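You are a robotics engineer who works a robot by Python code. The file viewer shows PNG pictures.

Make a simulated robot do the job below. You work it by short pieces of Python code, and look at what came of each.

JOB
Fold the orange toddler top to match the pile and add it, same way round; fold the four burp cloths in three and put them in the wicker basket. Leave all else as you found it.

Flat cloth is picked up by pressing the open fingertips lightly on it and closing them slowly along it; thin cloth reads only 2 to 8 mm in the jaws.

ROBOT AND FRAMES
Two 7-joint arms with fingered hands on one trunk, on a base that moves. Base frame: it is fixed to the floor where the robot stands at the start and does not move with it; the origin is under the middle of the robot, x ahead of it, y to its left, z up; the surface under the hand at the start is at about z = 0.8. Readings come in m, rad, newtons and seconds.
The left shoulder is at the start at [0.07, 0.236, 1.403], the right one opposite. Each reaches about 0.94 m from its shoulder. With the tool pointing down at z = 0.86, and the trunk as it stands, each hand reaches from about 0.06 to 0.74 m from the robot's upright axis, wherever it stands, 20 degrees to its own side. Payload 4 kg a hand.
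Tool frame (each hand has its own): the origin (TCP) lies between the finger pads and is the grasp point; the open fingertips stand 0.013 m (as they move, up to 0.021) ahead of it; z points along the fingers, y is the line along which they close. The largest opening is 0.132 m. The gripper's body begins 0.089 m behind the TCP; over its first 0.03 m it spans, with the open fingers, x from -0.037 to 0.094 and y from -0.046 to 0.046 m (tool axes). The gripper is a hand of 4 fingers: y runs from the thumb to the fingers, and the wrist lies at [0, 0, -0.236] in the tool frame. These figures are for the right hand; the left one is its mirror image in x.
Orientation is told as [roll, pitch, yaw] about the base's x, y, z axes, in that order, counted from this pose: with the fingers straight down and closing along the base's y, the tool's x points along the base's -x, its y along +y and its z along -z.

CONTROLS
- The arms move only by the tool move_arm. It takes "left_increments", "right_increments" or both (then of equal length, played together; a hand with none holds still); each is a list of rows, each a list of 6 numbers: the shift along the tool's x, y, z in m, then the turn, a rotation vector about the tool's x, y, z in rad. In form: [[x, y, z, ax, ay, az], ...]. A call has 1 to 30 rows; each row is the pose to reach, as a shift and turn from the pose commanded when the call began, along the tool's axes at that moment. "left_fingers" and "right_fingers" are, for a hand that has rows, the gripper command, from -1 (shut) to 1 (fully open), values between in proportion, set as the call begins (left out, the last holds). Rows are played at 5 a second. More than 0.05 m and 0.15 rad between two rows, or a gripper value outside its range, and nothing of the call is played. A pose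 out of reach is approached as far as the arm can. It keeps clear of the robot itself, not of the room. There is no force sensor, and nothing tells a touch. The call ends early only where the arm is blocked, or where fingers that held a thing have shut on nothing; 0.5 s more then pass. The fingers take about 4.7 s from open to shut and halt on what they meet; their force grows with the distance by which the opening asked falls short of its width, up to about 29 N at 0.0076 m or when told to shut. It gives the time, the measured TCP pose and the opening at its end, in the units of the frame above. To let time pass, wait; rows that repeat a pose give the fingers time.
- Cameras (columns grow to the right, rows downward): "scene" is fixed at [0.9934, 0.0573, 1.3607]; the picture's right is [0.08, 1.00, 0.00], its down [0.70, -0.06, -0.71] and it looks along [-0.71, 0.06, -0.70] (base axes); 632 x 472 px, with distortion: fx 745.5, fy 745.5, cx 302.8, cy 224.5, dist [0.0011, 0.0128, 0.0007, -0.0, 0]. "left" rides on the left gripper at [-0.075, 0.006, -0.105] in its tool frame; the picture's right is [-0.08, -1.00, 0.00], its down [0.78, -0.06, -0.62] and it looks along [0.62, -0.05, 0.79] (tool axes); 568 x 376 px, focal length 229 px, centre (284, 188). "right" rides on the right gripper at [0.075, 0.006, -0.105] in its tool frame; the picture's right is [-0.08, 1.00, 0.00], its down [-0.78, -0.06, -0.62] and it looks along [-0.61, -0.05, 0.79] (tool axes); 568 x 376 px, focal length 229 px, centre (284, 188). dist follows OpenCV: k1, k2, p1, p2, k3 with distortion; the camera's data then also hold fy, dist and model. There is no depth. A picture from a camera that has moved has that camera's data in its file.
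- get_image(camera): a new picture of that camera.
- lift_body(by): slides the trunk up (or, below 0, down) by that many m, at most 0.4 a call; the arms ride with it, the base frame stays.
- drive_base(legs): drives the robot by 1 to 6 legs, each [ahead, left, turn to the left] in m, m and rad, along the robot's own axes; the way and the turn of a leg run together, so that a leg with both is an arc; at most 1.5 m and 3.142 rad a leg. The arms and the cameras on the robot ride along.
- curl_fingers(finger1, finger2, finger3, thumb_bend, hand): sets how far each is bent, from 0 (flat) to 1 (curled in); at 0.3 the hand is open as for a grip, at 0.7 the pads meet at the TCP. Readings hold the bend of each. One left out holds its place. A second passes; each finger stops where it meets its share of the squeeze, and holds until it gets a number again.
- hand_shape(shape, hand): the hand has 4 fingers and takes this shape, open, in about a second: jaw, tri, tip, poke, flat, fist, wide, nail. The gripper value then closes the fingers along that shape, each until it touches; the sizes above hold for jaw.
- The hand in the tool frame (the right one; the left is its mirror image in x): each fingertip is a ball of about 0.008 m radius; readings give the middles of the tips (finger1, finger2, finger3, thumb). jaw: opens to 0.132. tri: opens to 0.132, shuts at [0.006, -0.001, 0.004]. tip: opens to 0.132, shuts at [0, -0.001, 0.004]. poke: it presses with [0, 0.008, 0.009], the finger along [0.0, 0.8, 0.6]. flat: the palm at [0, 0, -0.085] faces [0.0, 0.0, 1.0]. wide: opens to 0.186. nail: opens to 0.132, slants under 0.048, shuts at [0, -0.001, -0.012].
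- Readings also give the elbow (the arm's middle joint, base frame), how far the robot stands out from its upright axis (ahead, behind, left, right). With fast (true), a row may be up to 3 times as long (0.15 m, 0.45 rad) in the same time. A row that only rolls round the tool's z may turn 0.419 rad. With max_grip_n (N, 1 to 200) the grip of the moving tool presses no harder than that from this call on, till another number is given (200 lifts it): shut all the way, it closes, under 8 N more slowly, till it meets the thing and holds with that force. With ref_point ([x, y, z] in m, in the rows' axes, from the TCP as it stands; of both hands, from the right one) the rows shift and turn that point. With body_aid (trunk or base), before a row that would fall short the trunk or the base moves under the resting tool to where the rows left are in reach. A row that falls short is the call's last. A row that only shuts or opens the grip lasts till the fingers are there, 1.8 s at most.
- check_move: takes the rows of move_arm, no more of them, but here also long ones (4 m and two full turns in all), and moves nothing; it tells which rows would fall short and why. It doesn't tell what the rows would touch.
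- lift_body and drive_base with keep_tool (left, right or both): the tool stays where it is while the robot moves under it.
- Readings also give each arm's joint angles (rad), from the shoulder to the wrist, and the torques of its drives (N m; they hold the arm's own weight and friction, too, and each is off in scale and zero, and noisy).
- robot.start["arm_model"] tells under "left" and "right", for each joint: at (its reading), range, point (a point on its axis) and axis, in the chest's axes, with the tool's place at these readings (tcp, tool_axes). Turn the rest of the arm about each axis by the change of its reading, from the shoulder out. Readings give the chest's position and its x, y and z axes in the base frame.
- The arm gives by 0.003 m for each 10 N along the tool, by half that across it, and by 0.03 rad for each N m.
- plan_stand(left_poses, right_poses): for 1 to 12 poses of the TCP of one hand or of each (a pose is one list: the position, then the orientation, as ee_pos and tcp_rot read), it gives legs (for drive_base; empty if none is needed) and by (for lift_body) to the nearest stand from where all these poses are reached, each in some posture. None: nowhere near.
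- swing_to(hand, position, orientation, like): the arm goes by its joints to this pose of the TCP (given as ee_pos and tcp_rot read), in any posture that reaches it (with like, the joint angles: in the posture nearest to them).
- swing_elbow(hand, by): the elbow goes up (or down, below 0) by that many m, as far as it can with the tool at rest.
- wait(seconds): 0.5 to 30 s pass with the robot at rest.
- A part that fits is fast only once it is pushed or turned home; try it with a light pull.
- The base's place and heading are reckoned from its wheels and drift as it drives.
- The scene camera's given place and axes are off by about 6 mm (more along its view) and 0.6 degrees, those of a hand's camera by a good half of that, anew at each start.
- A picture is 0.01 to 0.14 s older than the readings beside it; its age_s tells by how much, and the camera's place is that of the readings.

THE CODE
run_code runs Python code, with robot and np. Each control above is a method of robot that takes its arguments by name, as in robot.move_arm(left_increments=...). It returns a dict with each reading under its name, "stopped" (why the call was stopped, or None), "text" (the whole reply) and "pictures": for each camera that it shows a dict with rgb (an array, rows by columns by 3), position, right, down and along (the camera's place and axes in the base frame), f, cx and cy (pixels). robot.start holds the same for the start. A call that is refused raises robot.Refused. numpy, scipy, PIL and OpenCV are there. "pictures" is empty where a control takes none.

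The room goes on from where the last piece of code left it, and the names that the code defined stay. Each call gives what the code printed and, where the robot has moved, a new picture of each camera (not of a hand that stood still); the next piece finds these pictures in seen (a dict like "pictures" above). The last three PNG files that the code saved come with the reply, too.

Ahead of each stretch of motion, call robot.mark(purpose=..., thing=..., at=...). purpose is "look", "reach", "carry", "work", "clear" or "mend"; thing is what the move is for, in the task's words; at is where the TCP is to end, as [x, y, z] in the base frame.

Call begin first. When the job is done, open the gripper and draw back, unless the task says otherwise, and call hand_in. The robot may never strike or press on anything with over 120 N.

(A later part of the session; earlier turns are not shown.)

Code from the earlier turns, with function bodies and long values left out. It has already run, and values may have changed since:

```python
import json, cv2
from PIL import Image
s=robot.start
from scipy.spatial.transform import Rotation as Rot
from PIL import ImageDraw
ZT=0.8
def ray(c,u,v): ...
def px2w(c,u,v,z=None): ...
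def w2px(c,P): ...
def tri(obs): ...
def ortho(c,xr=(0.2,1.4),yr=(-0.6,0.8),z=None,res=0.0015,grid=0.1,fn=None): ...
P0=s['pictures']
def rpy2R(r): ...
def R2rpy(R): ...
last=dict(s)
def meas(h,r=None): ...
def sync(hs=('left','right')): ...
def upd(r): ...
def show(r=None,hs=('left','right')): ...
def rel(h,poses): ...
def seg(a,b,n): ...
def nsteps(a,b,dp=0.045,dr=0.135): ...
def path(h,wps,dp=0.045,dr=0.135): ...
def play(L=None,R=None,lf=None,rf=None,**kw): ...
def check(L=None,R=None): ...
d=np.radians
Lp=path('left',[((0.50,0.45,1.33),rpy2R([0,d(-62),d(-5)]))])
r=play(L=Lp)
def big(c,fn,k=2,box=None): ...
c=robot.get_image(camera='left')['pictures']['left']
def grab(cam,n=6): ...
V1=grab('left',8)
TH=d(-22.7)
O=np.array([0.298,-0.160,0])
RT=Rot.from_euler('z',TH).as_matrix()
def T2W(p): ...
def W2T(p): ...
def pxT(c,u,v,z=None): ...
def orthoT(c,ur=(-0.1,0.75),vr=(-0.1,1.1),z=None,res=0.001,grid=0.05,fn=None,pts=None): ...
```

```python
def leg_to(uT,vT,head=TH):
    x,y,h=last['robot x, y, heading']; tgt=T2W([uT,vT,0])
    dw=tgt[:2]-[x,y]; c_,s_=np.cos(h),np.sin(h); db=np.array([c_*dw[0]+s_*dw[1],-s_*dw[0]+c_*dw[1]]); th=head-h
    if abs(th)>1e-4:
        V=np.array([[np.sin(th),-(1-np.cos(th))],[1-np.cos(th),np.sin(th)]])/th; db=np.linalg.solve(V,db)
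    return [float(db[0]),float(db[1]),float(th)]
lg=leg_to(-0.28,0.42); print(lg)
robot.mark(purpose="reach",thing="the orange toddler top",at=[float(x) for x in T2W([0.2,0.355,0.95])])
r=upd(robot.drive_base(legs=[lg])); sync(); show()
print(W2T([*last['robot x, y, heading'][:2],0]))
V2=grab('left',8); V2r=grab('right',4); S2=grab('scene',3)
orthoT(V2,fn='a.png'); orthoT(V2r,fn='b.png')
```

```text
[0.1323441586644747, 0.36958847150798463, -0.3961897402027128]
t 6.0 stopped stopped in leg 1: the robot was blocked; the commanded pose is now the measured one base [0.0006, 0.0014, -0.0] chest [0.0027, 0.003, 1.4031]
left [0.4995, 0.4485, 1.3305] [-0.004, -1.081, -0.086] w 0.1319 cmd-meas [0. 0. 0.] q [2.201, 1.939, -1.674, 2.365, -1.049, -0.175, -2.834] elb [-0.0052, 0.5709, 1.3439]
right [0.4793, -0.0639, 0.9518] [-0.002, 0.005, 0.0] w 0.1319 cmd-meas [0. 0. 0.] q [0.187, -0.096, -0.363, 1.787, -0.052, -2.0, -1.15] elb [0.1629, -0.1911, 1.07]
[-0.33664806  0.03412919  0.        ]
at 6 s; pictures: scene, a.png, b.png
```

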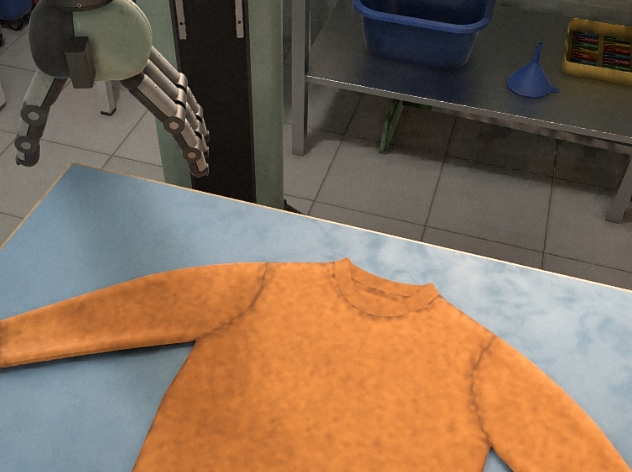

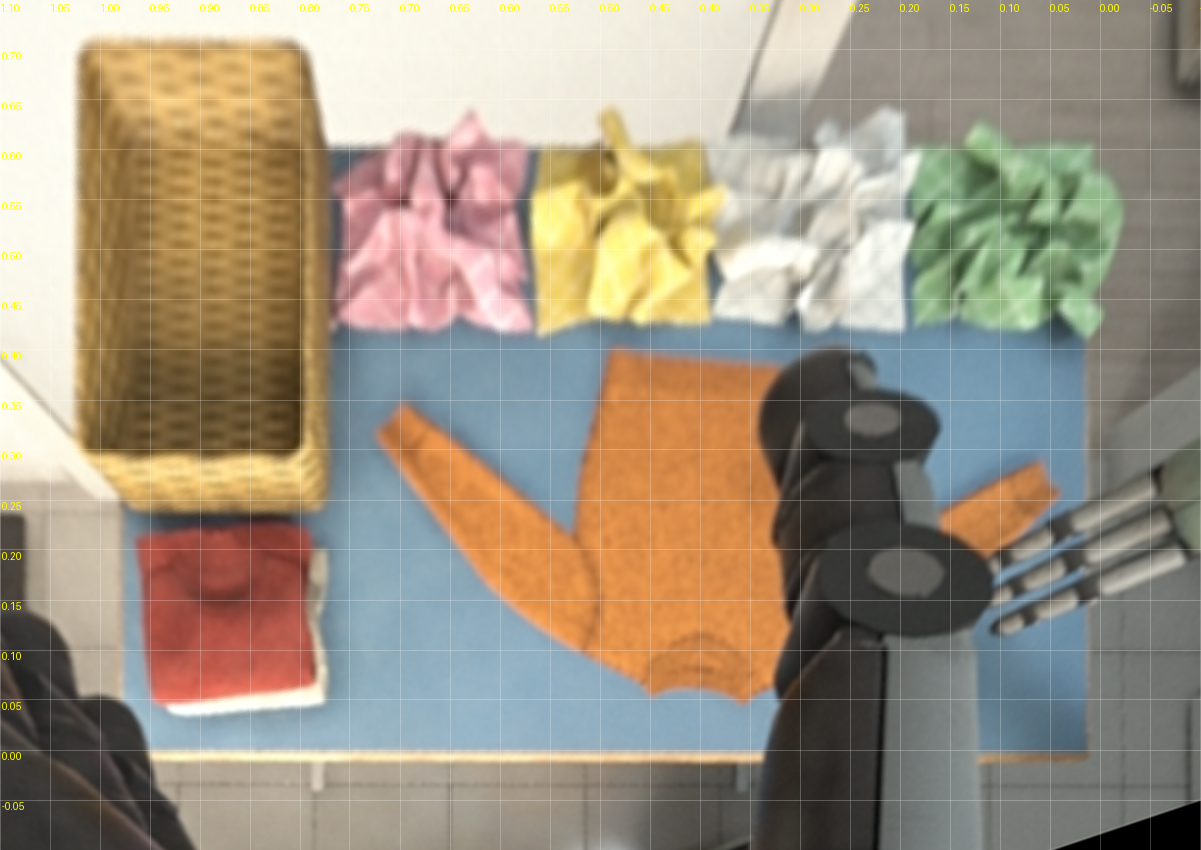

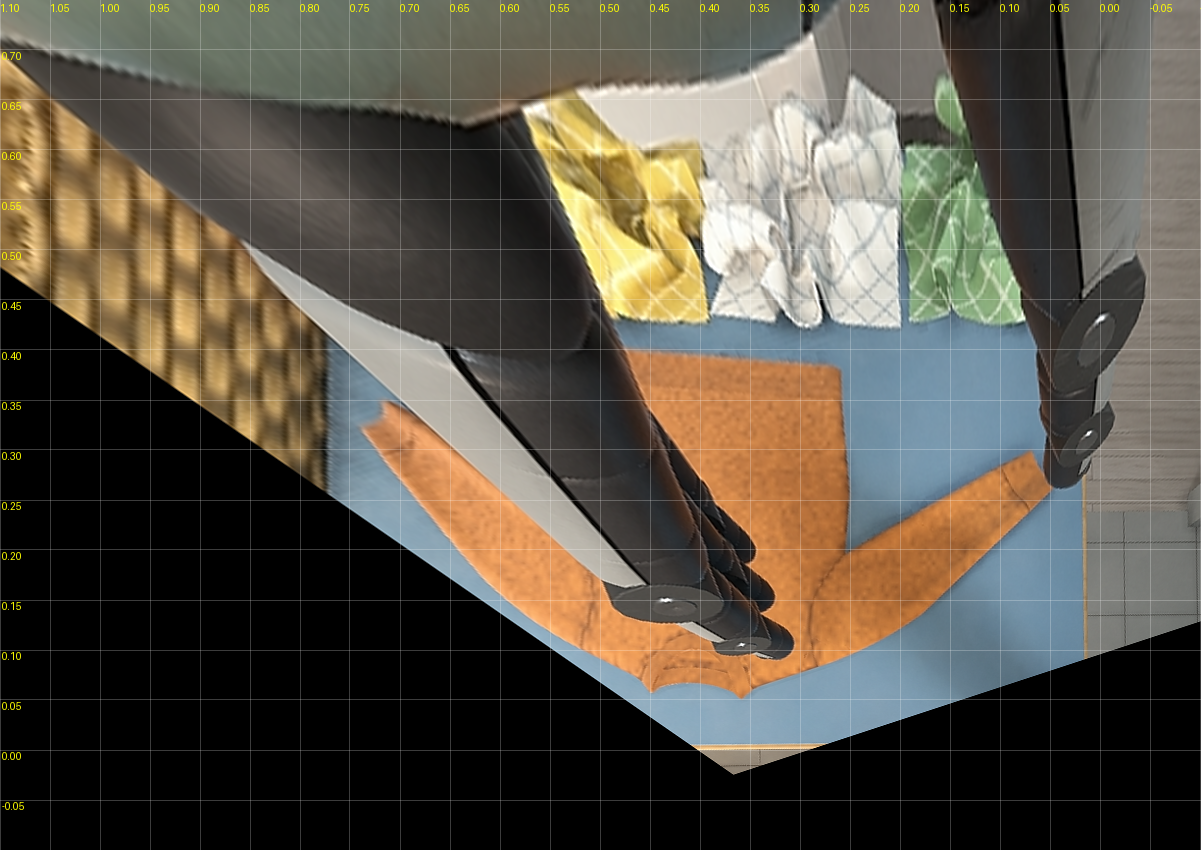

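```python
print(r['text'])
print(robot.plan_stand.__doc__, robot.drive_base.__doc__)
```

```text
time_s: 6.0
left_ee_pos: [0.4995, 0.4485, 1.3305]
left_tcp_rot: [-0.004, -1.081, -0.086]
left_gripper_width: 0.1319
left_shape: jaw
left_bend: [0.3, 0.3, 0.3, 0.3]
left_fingertips: [[-0.0229, 0.0737, 0.0053], [-0.0005, 0.0736, 0.0048], [0.0229, 0.0749, 0.0055], [-0.0005, -0.0752, 0.0037]]
left_joint angles: [2.201, 1.939, -1.674, 2.365, -1.049, -0.175, -2.834]
left_joint torques: [4.36, -9.43, 9.84, -0.15, 1.93, -0.28, -0.15]
left_elbow: [-0.0052, 0.5709, 1.3439]
right_ee_pos: [0.4793, -0.0639, 0.9518]
right_tcp_rot: [-0.002, 0.005, 0.0]
right_gripper_width: 0.1319
right_shape: jaw
right_bend: [0.3, 0.3, 0.3, 0.3]
right_fingertips: [[0.0234, 0.0731, 0.0053], [0.0, 0.0746, 0.0058], [-0.0226, 0.0737, 0.0052], [-0.0004, -0.0743, 0.0044]]
right_joint angles: [0.187, -0.096, -0.363, 1.787, -0.052, -2.0, -1.15]
right_joint torques: [10.84, -4.89, -0.14, 8.71, 0.01, -0.09, 0.01]
right_elbow: [0.1629, -0.1911, 1.07]
trunk travel left (down, up): [-0.883, 0.057]
robot x, y, heading: [0.0006, 0.0014, -0.0]
stands out: [0.53, 0.29, 0.64, 0.3]
chest position: [0.0027, 0.003, 1.4031]
chest axes: [[1.0, -0.0009, -0.002], [0.0009, 1.0, -0.0021], [0.002, 0.0021, 1.0]]
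stopped in leg 1: the robot was blocked; the commanded pose is now the measured one
None None
at 6 s; pictures: none, as the robot has not moved
```

```python
from scipy.optimize import least_squares
AM=s['arm_model']
def fk(h,q,allp=False):
    m=AM[h]; R=np.eye(3); t=np.zeros(3); pts=[]
    for i in range(7):
        p=np.array(m['point'][i]); a=np.array(m['axis'][i]); a=a/np.linalg.norm(a)
        pts.append(R@p+t)
        Ri=Rot.from_rotvec(a*(q[i]-m['at'][i])).as_matrix()
        t=R@(p-Ri@p)+t; R=R@Ri
    P=R@np.array(m['tcp'])+t; Rt=R@np.array(m['tool_axes']).T
    return (P,Rt,pts) if allp else (P,Rt)
def chest(r=None):
    r=r or last; return np.array(r['chest position']),np.array(r['chest axes']).T
for h in('left','right'):
    P,Rt=fk(h,last[h+'_joint angles']); cp,cR=chest(); print(h,cR@P+cp,last[h+'_ee_pos'],R2rpy(cR@Rt))
def ik(h,P,Rt,q0,wpost=0.02,qref=None):
    rg=np.array(AM[h]['range']); q0=np.clip(q0,rg[:,0]+1e-3,rg[:,1]-1e-3); qref=q0 if qref is None else np.array(qref)
    def f(q):
        p,R=fk(h,q); return np.r_[(p-P)*10,Rot.from_matrix(R.T@Rt).as_rotvec()*2,wpost*(q-qref)]
    x=least_squares(f,q0,bounds=(rg[:,0],rg[:,1])).x
    p,R,pts=fk(h,x,True)
    return x,np.linalg.norm(p-P),Rot.from_matrix(R.T@Rt).magnitude(),pts[3]
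cp,cR=chest()
for pos in [(0.5,0.38,1.05),(0.45,0.30,1.05)]:
  for pit in (0,-20):
    for q0 in ([1.667,1.002,-2.026,2.18,-1.23,-0.164,-2.011],[0.3,0.3,-0.5,1.8,0,-1.7,-1.5],[0.3,0.3,0.5,1.8,0,1.7,1.5]):
        x,e,er,el=ik('left',np.array(pos)-cp,rpy2R([0,d(pit),0]),q0); print(pos,pit,np.round(x,2),round(e,3),round(er,3),np.round(el+cp,2))
print(robot.plan_stand(left_poses=[list(map(float,np.r_[T2W([0.43,0.7,0.81]),0,0,TH]))],right_poses=[list(map(float,np.r_[T2W([0.09,0.32,0.81]),0,0,TH]))])['text'])
```

```text
left [0.49551925 0.44692395 1.33269486] [0.4995, 0.4485, 1.3305] [-8.26774845e-04 -1.08366443e+00 -8.75024937e-02]
right [ 0.47665013 -0.06555674  0.95354355] [0.4793, -0.0639, 0.9518] [-1.80759963e-03  2.76835057e-03  1.80986260e-05]
(0.5, 0.38, 1.05) 0 [ 1.8   1.04 -2.02  1.76 -1.3   0.07 -2.44] 0.0 0.0 [0.27 0.52 1.44]
(0.5, 0.38, 1.05) 0 [ 1.53  1.07 -1.65  1.73 -1.47 -0.03 -2.49] 0.0 0.001 [0.26 0.53 1.39]
(0.5, 0.38, 1.05) 0 [ 1.25  0.45 -2.57  0.06  1.47  2.01 -0.54] 0.083 0.387 [0.36 0.37 1.28]
(0.5, 0.38, 1.05) -20 [ 1.76  1.3  -1.99  2.07 -1.07 -0.3  -2.44] 0.0 0.0 [0.19 0.56 1.41]
(0.5, 0.38, 1.05) -20 [ 0.62  1.19 -0.6   2.02 -1.47 -0.46 -2.55] 0.0 0.0 [0.17 0.55 1.3 ]
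(0.5, 0.38, 1.05) -20 [-0.72  2.36  0.06  2.11 -0.41 -0.14 -2.2 ] 0.0 0.0 [0.25 0.48 1.57]
(0.45, 0.3, 1.05) 0 [ 1.78  1.   -1.98  2.03 -1.31  0.   -2.13] 0.0 0.0 [0.28 0.51 1.44]
(0.45, 0.3, 1.05) 0 [ 1.54  1.03 -1.67  2.01 -1.47 -0.06 -2.16] 0.0 0.0 [0.27 0.52 1.4 ]
(0.45, 0.3, 1.05) 0 [-0.83  2.57  0.29  2.09 -0.61  0.2  -1.94] 0.0 0.0 [0.31 0.42 1.58]
(0.45, 0.3, 1.05) -20 [ 1.74  1.18 -1.99  2.31 -1.16 -0.43 -2.1 ] 0.0 0.0 [0.23 0.55 1.42]
(0.45, 0.3, 1.05) -20 [ 0.99  1.18 -1.1   2.29 -1.47 -0.5  -2.14] 0.0 0.001 [0.21 0.55 1.33]
(0.45, 0.3, 1.05) -20 [-0.81  2.36  0.28  2.33 -0.6  -0.34 -1.98] 0.0 0.001 [0.27 0.47 1.56]
legs: [[0.3, 0.15, 0.0], [0.0, 0.0, -0.262]]
by: -0.2
at 6 s; pictures: scene
```

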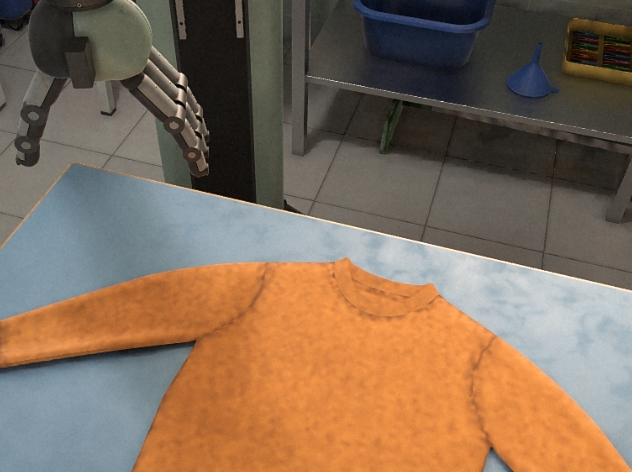

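```python
big(V1,'a.png',k=4,box=(400,130,568,376)); big(V2r,'b.png',k=4,box=(0,0,200,300))
for zz in (0,0.4,0.8):
    print(zz,np.round(pxT(V2r,49,110,zz),2),np.round(pxT(V2r,54,135,zz),2),np.round(pxT(V1,512,224,zz),2),np.round(pxT(V1,547,330,zz),2))
for pos in [(0.40,-0.14,1.0),(0.37,-0.10,0.81),(0.70,-0.10,0.81)]:
    for dz in (0,-0.15):
        x,e,er,el=ik('right',np.array(pos)-cp-[0,0,dz],rpy2R([0,0,d(90)]),[1.667,1.002,-2.026,2.18,-1.23,-0.164,-0.4]); print(pos,dz,np.round(x,2),round(e,3),round(er,3),np.round(el+cp,2))
```

```text
0 [ 0.74 -0.79  0.  ] [ 0.88 -0.8   0.  ] [ 0.85 -0.82  0.  ] [ 0.24 -0.99  0.  ]
0.4 [ 0.48 -0.44  0.4 ] [ 0.57 -0.44  0.4 ] [ 0.59 -0.42  0.4 ] [ 0.14 -0.54  0.4 ]
0.8 [ 0.23 -0.09  0.8 ] [ 0.26 -0.09  0.8 ] [ 0.32 -0.02  0.8 ] [ 0.05 -0.09  0.8 ]
(0.4, -0.14, 1.0) 0 [ 1.61  0.6  -1.94  2.12 -1.26 -0.15 -0.08] 0.0 0.0 [ 0.37 -0.41  1.4 ]
(0.4, -0.14, 1.0) -0.15 [ 1.93  0.64 -1.78  2.25 -1.4   0.23  0.03] 0.0 0.0 [ 0.35 -0.42  1.5 ]
(0.37, -0.1, 0.81) 0 [ 1.2   0.4  -2.06  1.74 -0.99 -0.43 -0.28] 0.0 0.0 [ 0.37 -0.34  1.27]
(0.37, -0.1, 0.81) -0.15 [ 1.5   0.47 -1.96  2.1  -1.24 -0.26  0.03] 0.0 0.0 [ 0.39 -0.36  1.37]
(0.7, -0.1, 0.81) 0 [ 1.18 -0.16 -2.57  0.26 -0.66  0.61 -0.58] 0.02 0.122 [ 0.37 -0.16  1.25]
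(0.7, -0.1, 0.81) -0.15 [ 1.48 -0.17 -2.57  0.44 -0.91  0.79 -0.63] 0.001 0.005 [ 0.41 -0.16  1.35]
at 6 s; pictures: a.png, b.png
```

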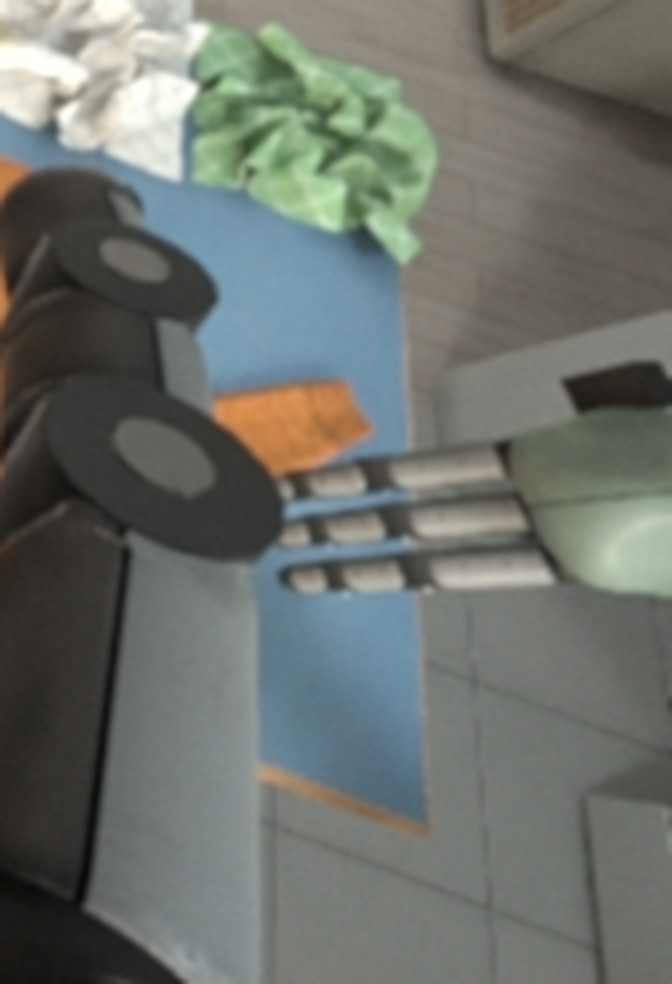

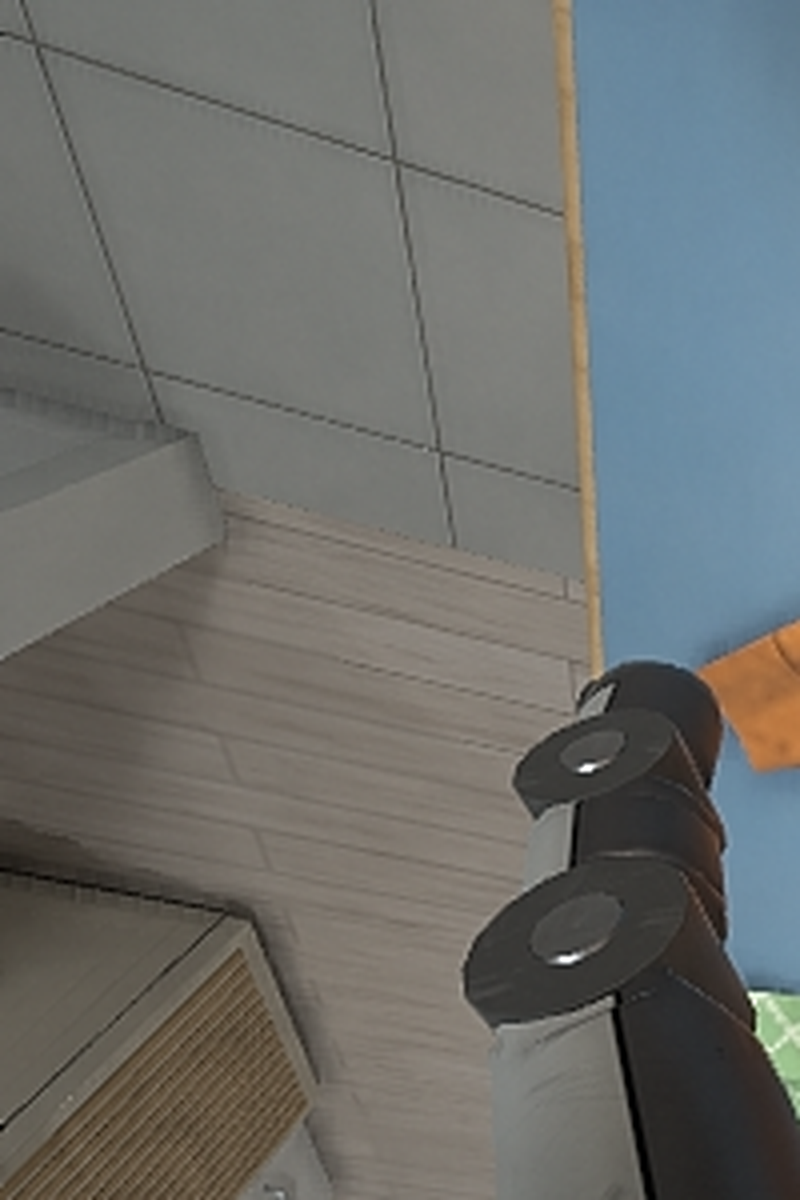

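```python
robot.mark(purpose="reach",thing="the orange toddler top",at=[0.50,0.38,1.07])
Lp=path('left',[((0.50,0.38,1.07),rpy2R([0,0,0]))])
r=play(L=Lp); show()
robot.mark(purpose="reach",thing="the orange toddler top",at=[0.42,-0.14,1.0])
r=upd(robot.swing_to(hand='right',position=[0.42,-0.14,1.0],orientation=[0,0,float(d(90))],like=[1.61,0.6,-1.94,2.1,-1.22,-0.15,-0.08])); sync(['right']); show()
```

```text
t 8.9 stopped None base [0.0006, 0.0015, -0.002] chest [0.0046, 0.0019, 1.4037]
left [0.5013, 0.3796, 1.0702] [0.0, 0.002, 0.004] w 0.1319 cmd-meas [-0.0013  0.0004 -0.0002] q [1.911, 1.042, -2.098, 1.798, -1.309, 0.112, -2.412] elb [0.263, 0.5218, 1.4551]
right [0.4795, -0.0647, 0.9519] [-0.002, 0.005, -0.002] w 0.1319 cmd-meas [-0.0002  0.0008 -0.0001] q [0.185, -0.096, -0.365, 1.791, -0.052, -2.0, -1.147] elb [0.162, -0.1911, 1.0699]
t 13.6 stopped None base [0.0006, 0.0015, -0.002] chest [0.005, 0.0014, 1.4033]
left [0.5017, 0.3799, 1.0708] [0.0, 0.0, 0.004] w 0.1319 cmd-meas [-0.0017  0.0001 -0.0008] q [1.918, 1.044, -2.103, 1.798, -1.309, 0.113, -2.414] elb [0.2619, 0.5219, 1.4558]
right [0.4199, -0.1403, 1.0005] [0.0, 0.0, 1.569] w 0.1319 cmd-meas [0. 0. 0.] q [1.693, 0.564, -2.03, 2.082, -1.175, -0.101, -0.094] elb [0.3781, -0.3969, 1.4271]
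at 14 s; pictures: scene, right, left
```

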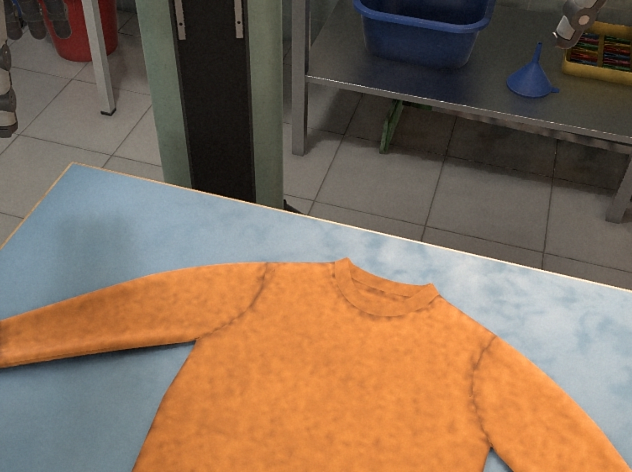

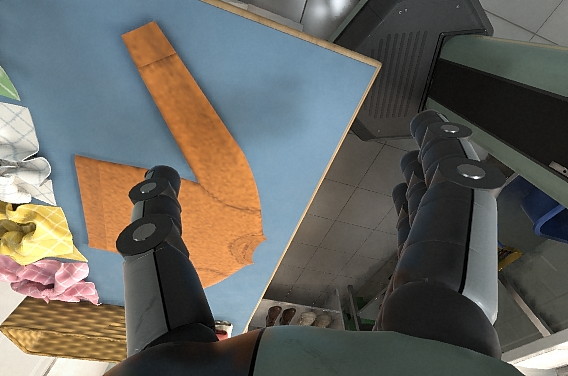

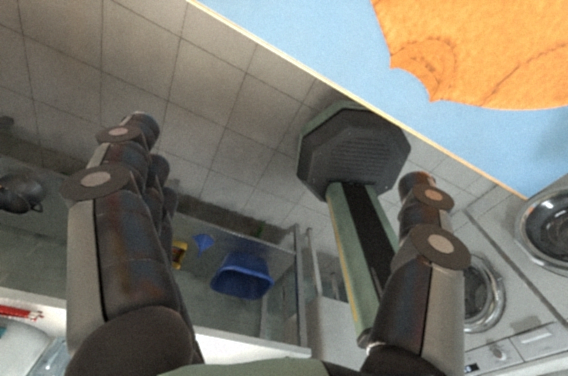

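```python
x,y,h=last['robot x, y, heading']
lg=leg_to(-0.28,0.42,head=h); print(lg)
robot.mark(purpose="reach",thing="the orange toddler top",at=[float(x) for x in T2W([0.14,0.28,1.0])])
r=upd(robot.drive_base(legs=[lg,[0,0,float(TH-h)]])); sync(); show()
print(W2T([*last['robot x, y, heading'][:2],0]))
```

```text
[0.20050143145536803, 0.33442136086050706, 0.0]
t 16.0 stopped stopped in leg 1: the robot was blocked; the commanded pose is now the measured one base [0.0003, 0.0011, -0.002] chest [0.005, 0.0014, 1.4032]
left [0.5017, 0.3798, 1.0702] [0.0, 0.002, 0.004] w 0.1319 cmd-meas [0. 0. 0.] q [1.916, 1.044, -2.103, 1.798, -1.307, 0.113, -2.414] elb [0.2619, 0.5209, 1.456]
right [0.4201, -0.1398, 1.0003] [0.0, 0.0, 1.569] w 0.1319 cmd-meas [0. 0. 0.] q [1.691, 0.56, -2.03, 2.08, -1.175, -0.101, -0.094] elb [0.3781, -0.3969, 1.4271]
[-0.33680905  0.03373666  0.        ]
at 16 s; pictures: scene
```

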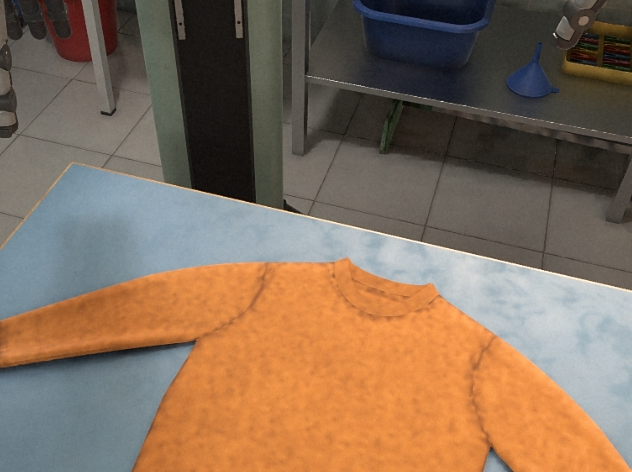

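```python
V3=grab('left',8); V3r=grab('right',6)
big(V3r,'a.png',k=4,box=(230,0,530,220))
big(V3,'b.png',k=4,box=(200,40,480,260))
orthoT(V3r,ur=(-0.8,0.4),vr=(-0.3,1.3),z=0.0,res=0.0015,grid=0.1,fn='c.png')
print(r['text'])
```

```text
time_s: 16.0
left_ee_pos: [0.5017, 0.3798, 1.0702]
left_tcp_rot: [0.0, 0.002, 0.004]
left_gripper_width: 0.1319
left_shape: jaw
left_bend: [0.3, 0.3, 0.3, 0.3]
left_fingertips: [[-0.0229, 0.0737, 0.0053], [-0.0005, 0.0736, 0.0048], [0.0229, 0.0749, 0.0055], [-0.0005, -0.0752, 0.0037]]
left_joint angles: [1.916, 1.044, -2.103, 1.798, -1.307, 0.113, -2.414]
left_joint torques: [18.08, -5.16, 10.13, 0.01, -0.11, -0.05, -0.21]
left_elbow: [0.2619, 0.5209, 1.456]
right_ee_pos: [0.4201, -0.1398, 1.0003]
right_tcp_rot: [0.0, 0.0, 1.569]
right_gripper_width: 0.1319
right_shape: jaw
right_bend: [0.3, 0.3, 0.3, 0.3]
right_fingertips: [[0.0234, 0.0731, 0.0053], [0.0, 0.0746, 0.0058], [-0.0226, 0.0737, 0.0052], [-0.0004, -0.0743, 0.0044]]
right_joint angles: [1.691, 0.56, -2.03, 2.08, -1.175, -0.101, -0.094]
right_joint torques: [16.77, -0.1, 7.82, 1.24, -0.08, -0.09, 0.1]
right_elbow: [0.3781, -0.3969, 1.4271]
trunk travel left (down, up): [-0.883, 0.057]
robot x, y, heading: [0.0003, 0.0011, -0.002]
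stands out: [0.6, 0.29, 0.6, 0.47]
chest position: [0.005, 0.0014, 1.4032]
chest axes: [[1.0, -0.001, -0.0038], [0.001, 1.0, -0.0012], [0.0038, 0.0012, 1.0]]
stopped in leg 1: the robot was blocked; the commanded pose is now the measured one
at 16 s; pictures: a.png, b.png, c.png
```

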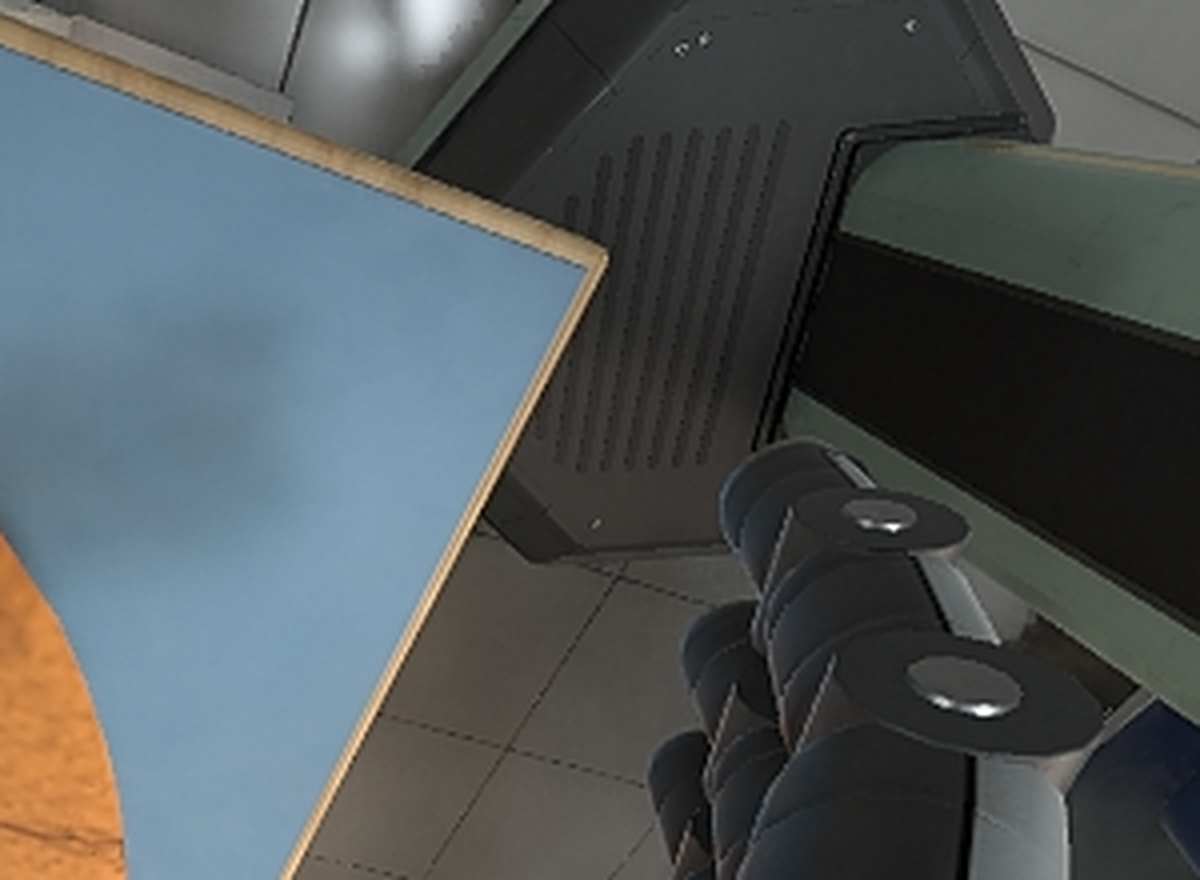

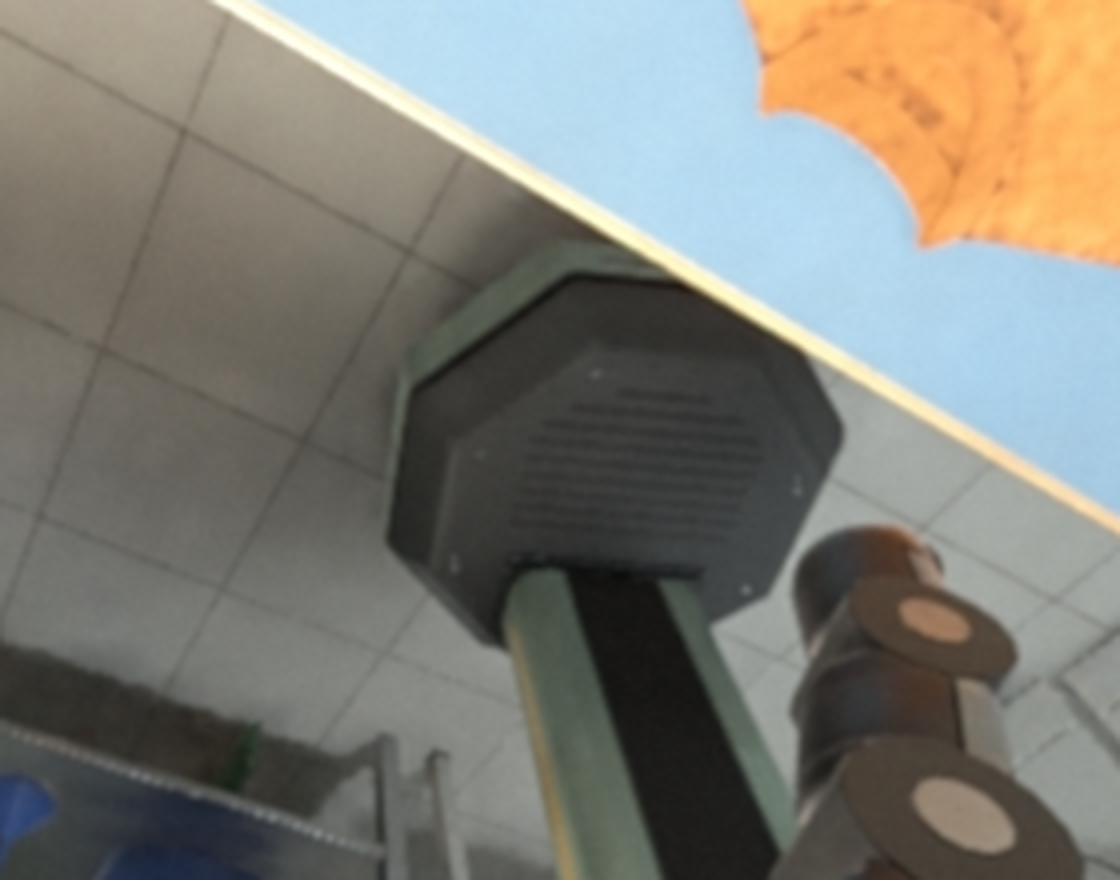

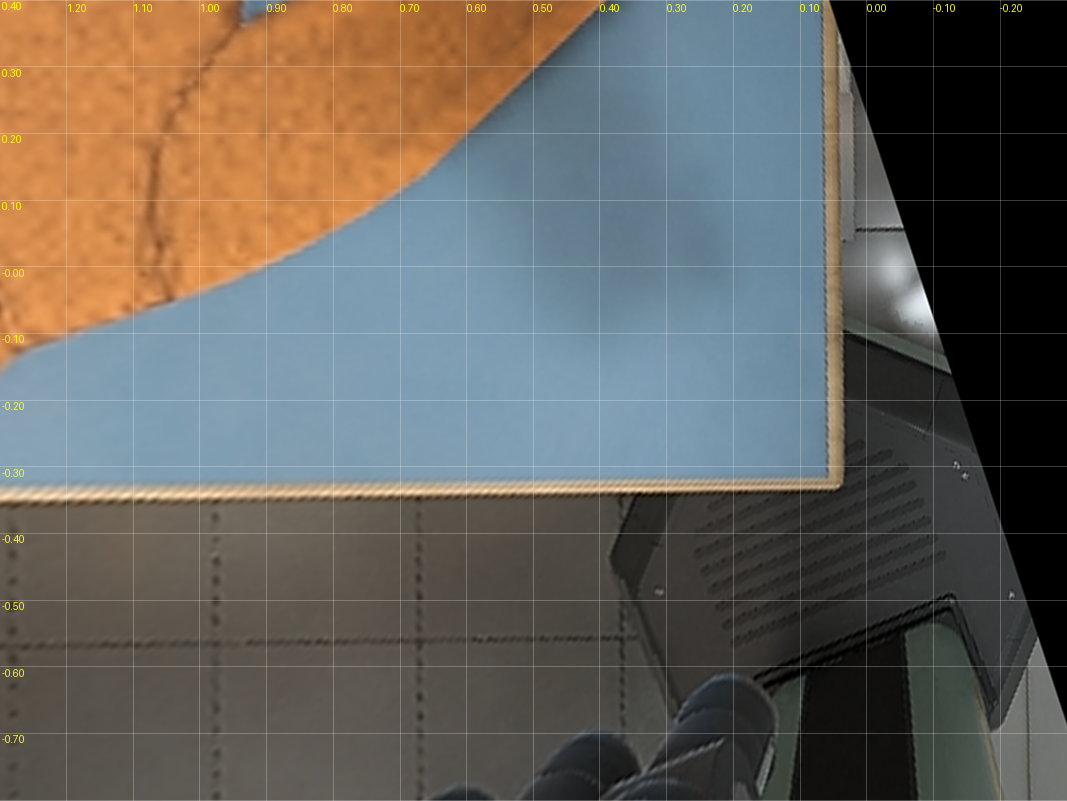

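```python
def leg_from(x,y,h,uT,vT,head=TH):
    tgt=T2W([uT,vT,0]); dw=tgt[:2]-[x,y]; c_,s_=np.cos(h),np.sin(h); db=np.array([c_*dw[0]+s_*dw[1],-s_*dw[0]+c_*dw[1]]); th=head-h
    if abs(th)>1e-4:
        V=np.array([[np.sin(th),-(1-np.cos(th))],[1-np.cos(th),np.sin(th)]])/th; db=np.linalg.solve(V,db)
    return [float(db[0]),float(db[1]),float(th)]
l2=leg_from(-0.02,0.22,-0.002,-0.345,0.42); print(l2)
robot.mark(purpose="mend",thing="the stand in front of the orange toddler top",at=[float(x) for x in T2W([0.08,0.28,1.0])])
r=upd(robot.drive_base(legs=[[-0.02,0.22,0],l2])); sync(); show()
print(W2T([*last['robot x, y, heading'][:2],0]))
```

```text
[0.131650425404883, 0.1709327602095884, -0.3941897402027128]
t 18.4 stopped stopped in leg 1: the robot was blocked; the commanded pose is now the measured one base [-0.0038, -0.0013, 0.001] chest [0.0043, 0.0027, 1.4033]
left [0.5013, 0.3813, 1.0708] [0.0, 0.002, 0.004] w 0.1319 cmd-meas [0. 0. 0.] q [1.916, 1.044, -2.103, 1.798, -1.307, 0.113, -2.414] elb [0.262, 0.523, 1.456]
right [0.4191, -0.1382, 1.0007] [0.0, 0.0, 1.569] w 0.1319 cmd-meas [0. 0. 0.] q [1.693, 0.562, -2.03, 2.082, -1.175, -0.101, -0.093] elb [0.378, -0.3961, 1.4269]
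[-0.33966528  0.02994035  0.        ]
at 18 s; pictures: scene
```

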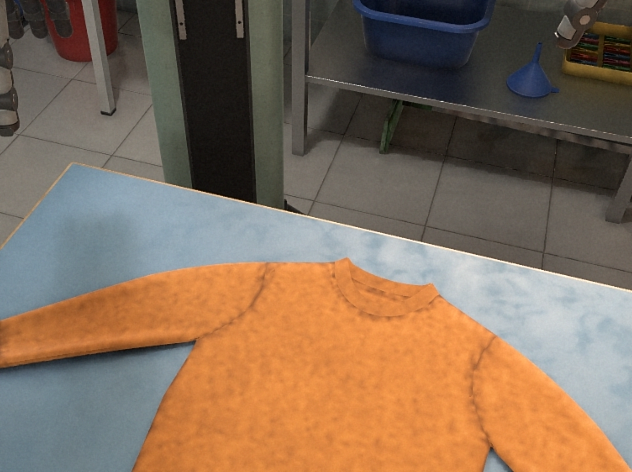

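```python
robot.mark(purpose="mend",thing="the stand in front of the orange toddler top",at=[0.32,-0.14,1.0])
r=upd(robot.drive_base(legs=[[-0.10,0.0,0]])); sync(); show()
print(W2T([*last['robot x, y, heading'][:2],0]))
```

```text
t 20.2 stopped None base [-0.1014, 0.0024, 0.001] chest [-0.1001, 0.0016, 1.4032]
left [0.3972, 0.3817, 1.0716] [0.0, -0.002, 0.005] w 0.1319 cmd-meas [0. 0. 0.] q [1.916, 1.042, -2.103, 1.794, -1.307, 0.113, -2.416] elb [0.1589, 0.5231, 1.456]
right [0.3167, -0.1385, 1.0014] [-0.003, 0.0, 1.573] w 0.1319 cmd-meas [0. 0. 0.] q [1.691, 0.562, -2.03, 2.08, -1.175, -0.101, -0.096] elb [0.277, -0.3959, 1.4269]
[-0.43113285 -0.00431069  0.        ]
at 20 s; pictures: scene, right, left
```

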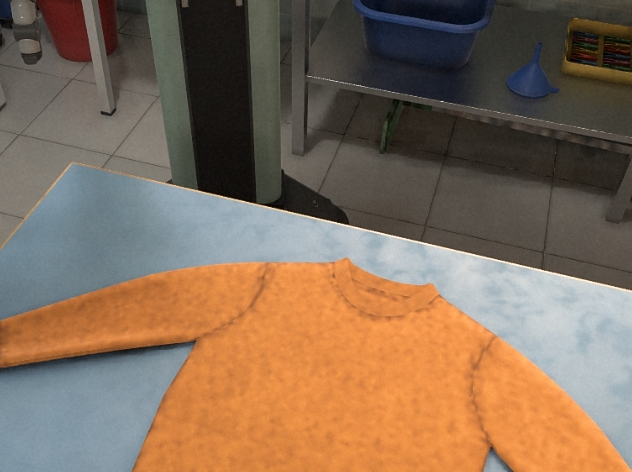

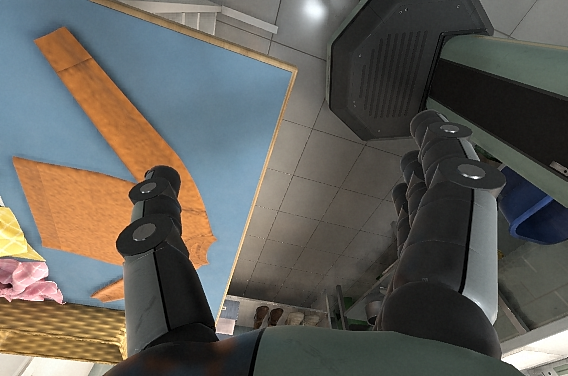

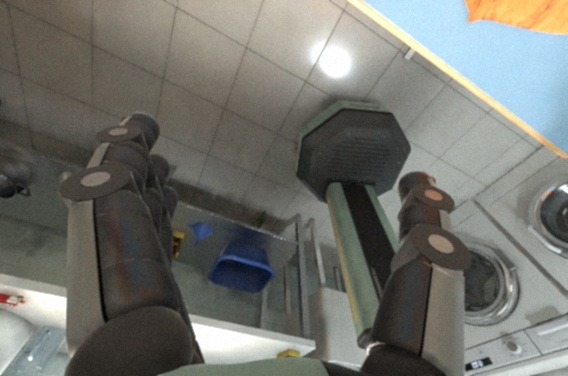

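```python
l2=leg_from(-0.1014,0.2024,0.001,-0.345,0.42); print(l2)
robot.mark(purpose="mend",thing="the stand in front of the orange toddler top",at=[float(x) for x in T2W([0.08,0.28,1.0])])
r=upd(robot.drive_base(legs=[[0.0,0.20,0],l2])); sync(); show()
print(W2T([*last['robot x, y, heading'][:2],0]))
```

```text
[0.20878502428162102, 0.20420880931013558, -0.3971897402027128]
t 24.1 stopped stopped in leg 1: the robot was blocked; the commanded pose is now the measured one base [-0.1016, 0.0527, 0.002] chest [-0.098, 0.0532, 1.4032]
left [0.3986, 0.4321, 1.0712] [0.0, 0.002, 0.003] w 0.1319 cmd-meas [0. 0. 0.] q [1.916, 1.042, -2.101, 1.798, -1.309, 0.113, -2.412] elb [0.16, 0.5739, 1.4559]
right [0.3172, -0.0871, 1.0005] [0.0, 0.0, 1.57] w 0.1319 cmd-meas [0. 0. 0.] q [1.693, 0.562, -2.03, 2.082, -1.175, -0.101, -0.094] elb [0.2759, -0.344, 1.427]
[-0.45072844  0.0420158   0.        ]
at 24 s; pictures: scene, right, left
```

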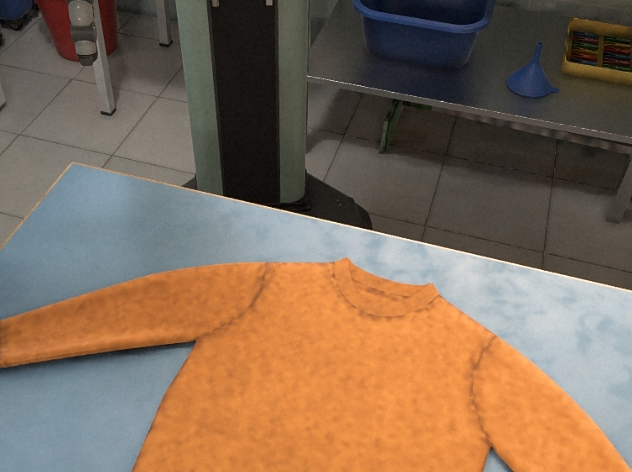

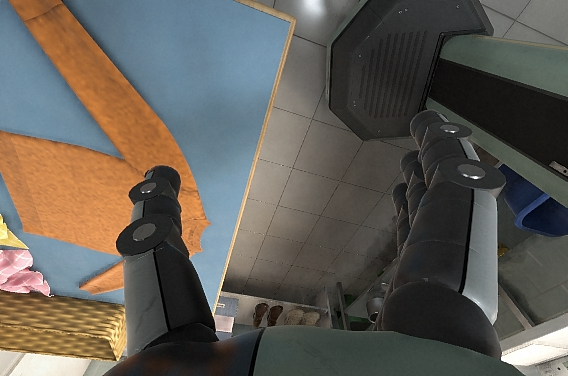

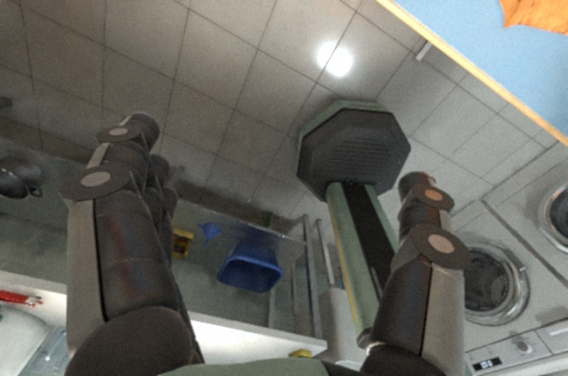

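```python
def axesR(z,xhint):
    z=np.array(z,float); z/=np.linalg.norm(z); x=np.array(xhint,float); x-=z*(x@z); x/=np.linalg.norm(x); return np.stack([x,np.cross(z,x),z],1)
az=d(112); el=d(8)
Rl=axesR([np.cos(az)*np.cos(el),np.sin(az)*np.cos(el),np.sin(el)],[0,0,-1])
tp=(0.27,-0.10,1.10)
Rp=path('right',[(tp,Rl)])
print(len(Rp),check(R=Rp)['text'])
```

```text
13 every row is in reach
right fingertips at the last pose, as now bent (base frame): [[0.198, -0.12, 1.077], [0.199, -0.123, 1.1], [0.201, -0.126, 1.123], [0.338, -0.068, 1.1]]
at 24 s; pictures: scene
```

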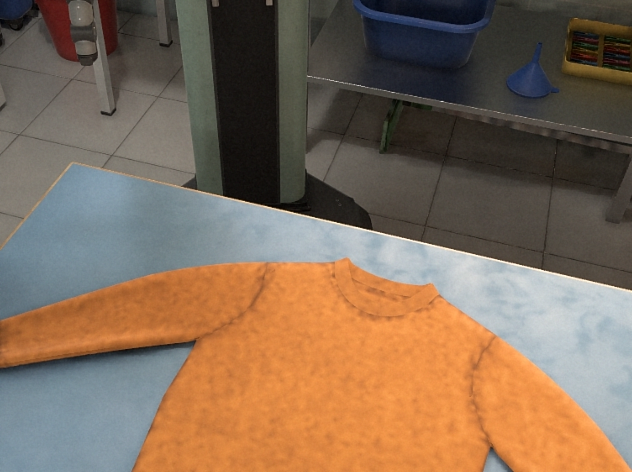

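```python
robot.mark(purpose="look",thing="what blocks the way to the table",at=list(tp))
r=play(R=Rp); show()
V4=grab('right',4)
Image.fromarray(V4['rgb'][::-1,::-1]).resize((1136,752),Image.LANCZOS).save('a.png')
print({k:v for k,v in V4.items() if k!='rgb'})
```

```text
t 27.6 stopped None base [-0.1015, 0.0528, 0.002] chest [-0.0981, 0.0523, 1.4032]
left [0.3989, 0.4313, 1.0713] [0.002, 0.002, 0.003] w 0.1319 cmd-meas [-0.0003  0.0008 -0.0001] q [1.916, 1.042, -2.101, 1.796, -1.309, 0.115, -2.412] elb [0.16, 0.5739, 1.4559]
right [0.2699, -0.0998, 1.0997] [-3.142, -1.435, -1.185] w 0.1319 cmd-meas [ 0.0001 -0.0002  0.0003] q [1.073, 1.07, -1.81, 1.632, -0.215, 1.398, -0.911] elb [0.134, -0.473, 1.304]
{'position': array([ 0.3004, -0.1885,  1.0117]), 'right': array([-0.9194, -0.3858,  0.0767]), 'down': array([ 0.3274, -0.6426,  0.6927]), 'along': array([-0.2179,  0.662 ,  0.7172]), 'f': 228.7, 'cx': 284.0, 'cy': 188.0, 'age_s': 0.047}
at 28 s; pictures: scene, right, a.png
```

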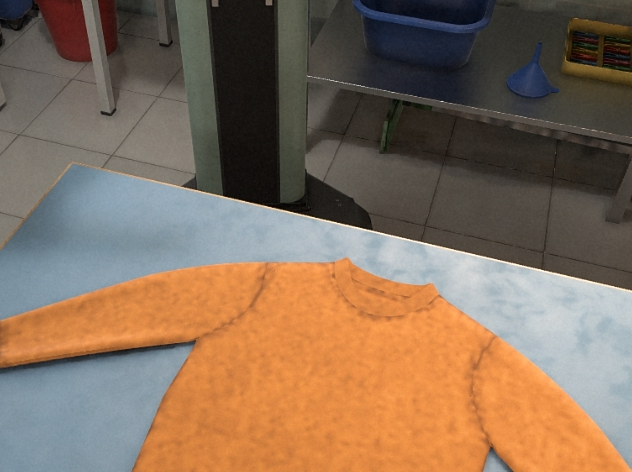

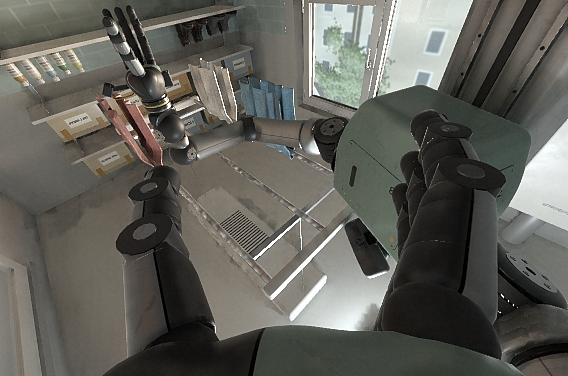

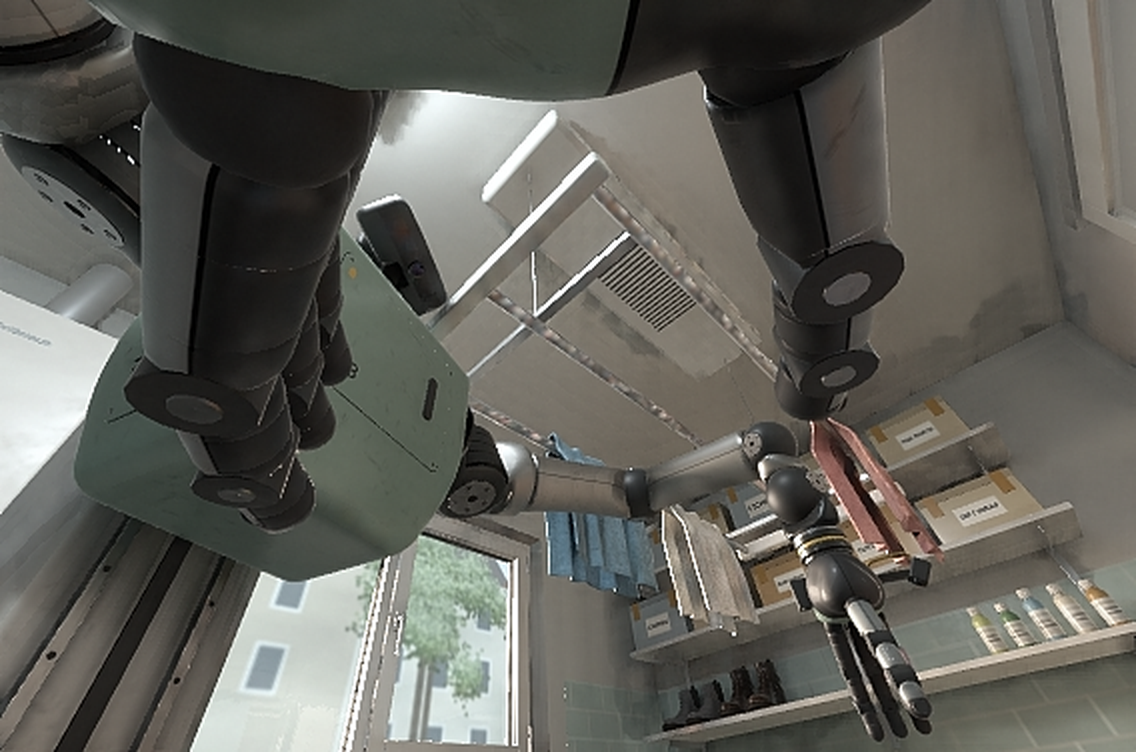

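```python
def fl(x,y): return (567.5-x/2,375.5-y/2)
cT=W2T(V4['position']); print(cT)
def rayT(c,u,v): return ray(c,u,v)@RT
for nm,p in dict(barend=(597,160),barmid=(440,320),rail1=(590,195),rail2=(495,295),head=(390,205),head2=(440,300)).items():
    dd=rayT(V4,*fl(*p)); print(nm,np.round(dd,3),[np.round(cT+dd*(vv-cT[1])/dd[1],2).tolist() for vv in (0.0,0.15,0.2,0.25)])
for nm,p in dict(r1a=(650,260),r1b=(775,385),redtop=(820,425),redbot=(880,560),redbot2=(940,555),r2a=(600,370),r2b=(700,445),beigetop=(675,510),beigebot=(700,630),beigebot2=(755,620),r3a=(480,410),bluetop=(555,437),bluebot=(548,575),bluebot2=(660,592)).items():
    dd=rayT(V4,*fl(*p)); print(nm,np.round(dd,3),[np.round(cT+dd*(zz-cT[2])/dd[2],2).tolist() for zz in (1.3,1.45,1.65,1.75)])
Image.fromarray(V4['rgb'][::-1,::-1]).crop((160,40,500,340)).resize((1190,1050),Image.LANCZOS).save('a.png')
```

```text
[ 0.01321241 -0.02536616  1.0117    ]
barend [-0.137  0.32   0.937] [[0.0, 0.0, 1.09], [-0.06, 0.15, 1.53], [-0.08, 0.2, 1.67], [-0.11, 0.25, 1.82]]
barmid [-0.559  0.261  0.787] [[-0.04, 0.0, 1.09], [-0.36, 0.15, 1.54], [-0.47, 0.2, 1.69], [-0.58, 0.25, 1.84]]
rail1 [-0.19   0.352  0.916] [[-0.0, 0.0, 1.08], [-0.08, 0.15, 1.47], [-0.11, 0.2, 1.6], [-0.14, 0.25, 1.73]]
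rail2 [-0.458  0.324  0.828] [[-0.02, 0.0, 1.08], [-0.23, 0.15, 1.46], [-0.3, 0.2, 1.59], [-0.38, 0.25, 1.71]]
head [-0.461  0.069  0.885] [[-0.16, 0.0, 1.34], [-1.16, 0.15, 3.26], [-1.49, 0.2, 3.9], [-1.83, 0.25, 4.55]]
head2 [-0.533  0.241  0.811] [[-0.04, 0.0, 1.1], [-0.38, 0.15, 1.6], [-0.49, 0.2, 1.77], [-0.6, 0.25, 1.94]]
r1a [-0.183  0.514  0.838] [[-0.05, 0.15, 1.3], [-0.08, 0.24, 1.45], [-0.13, 0.37, 1.65], [-0.15, 0.43, 1.75]]
r1b [-0.137  0.783  0.607] [[-0.05, 0.35, 1.3], [-0.09, 0.54, 1.45], [-0.13, 0.8, 1.65], [-0.15, 0.93, 1.75]]
redtop [-0.113  0.846  0.522] [[-0.05, 0.44, 1.3], [-0.08, 0.68, 1.45], [-0.13, 1.01, 1.65], [-0.15, 1.17, 1.75]]
redbot [-0.157  0.941  0.301] [[-0.14, 0.88, 1.3], [-0.22, 1.34, 1.45], [-0.32, 1.97, 1.65], [-0.37, 2.28, 1.75]]
redbot2 [-0.076  0.956  0.283] [[-0.06, 0.95, 1.3], [-0.1, 1.45, 1.45], [-0.16, 2.13, 1.65], [-0.19, 2.47, 1.75]]
r2a [-0.399  0.571  0.717] [[-0.15, 0.2, 1.3], [-0.23, 0.32, 1.45], [-0.34, 0.48, 1.65], [-0.4, 0.56, 1.75]]
r2b [-0.32   0.764  0.559] [[-0.15, 0.37, 1.3], [-0.24, 0.57, 1.45], [-0.35, 0.85, 1.65], [-0.41, 0.98, 1.75]]
beigetop [-0.424  0.778  0.463] [[-0.25, 0.46, 1.3], [-0.39, 0.71, 1.45], [-0.57, 1.05, 1.65], [-0.66, 1.22, 1.75]]
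beigebot [-0.474  0.841  0.261] [[-0.51, 0.9, 1.3], [-0.78, 1.38, 1.45], [-1.14, 2.03, 1.65], [-1.33, 2.35, 1.75]]
beigebot2 [-0.384  0.886  0.261] [[-0.41, 0.95, 1.3], [-0.63, 1.46, 1.45], [-0.93, 2.14, 1.65], [-1.07, 2.48, 1.75]]
r3a [-0.619  0.418  0.665] [[-0.26, 0.16, 1.3], [-0.39, 0.25, 1.45], [-0.58, 0.38, 1.65], [-0.67, 0.44, 1.75]]
bluetop [-0.544  0.566  0.619] [[-0.24, 0.24, 1.3], [-0.37, 0.38, 1.45], [-0.55, 0.56, 1.65], [-0.64, 0.65, 1.75]]
bluebot [-0.665  0.642  0.382] [[-0.49, 0.46, 1.3], [-0.75, 0.71, 1.45], [-1.1, 1.05, 1.65], [-1.27, 1.21, 1.75]]
bluebot2 [-0.511  0.793  0.331] [[-0.43, 0.66, 1.3], [-0.66, 1.02, 1.45], [-0.97, 1.5, 1.65], [-1.13, 1.74, 1.75]]
at 28 s; pictures: a.png
```

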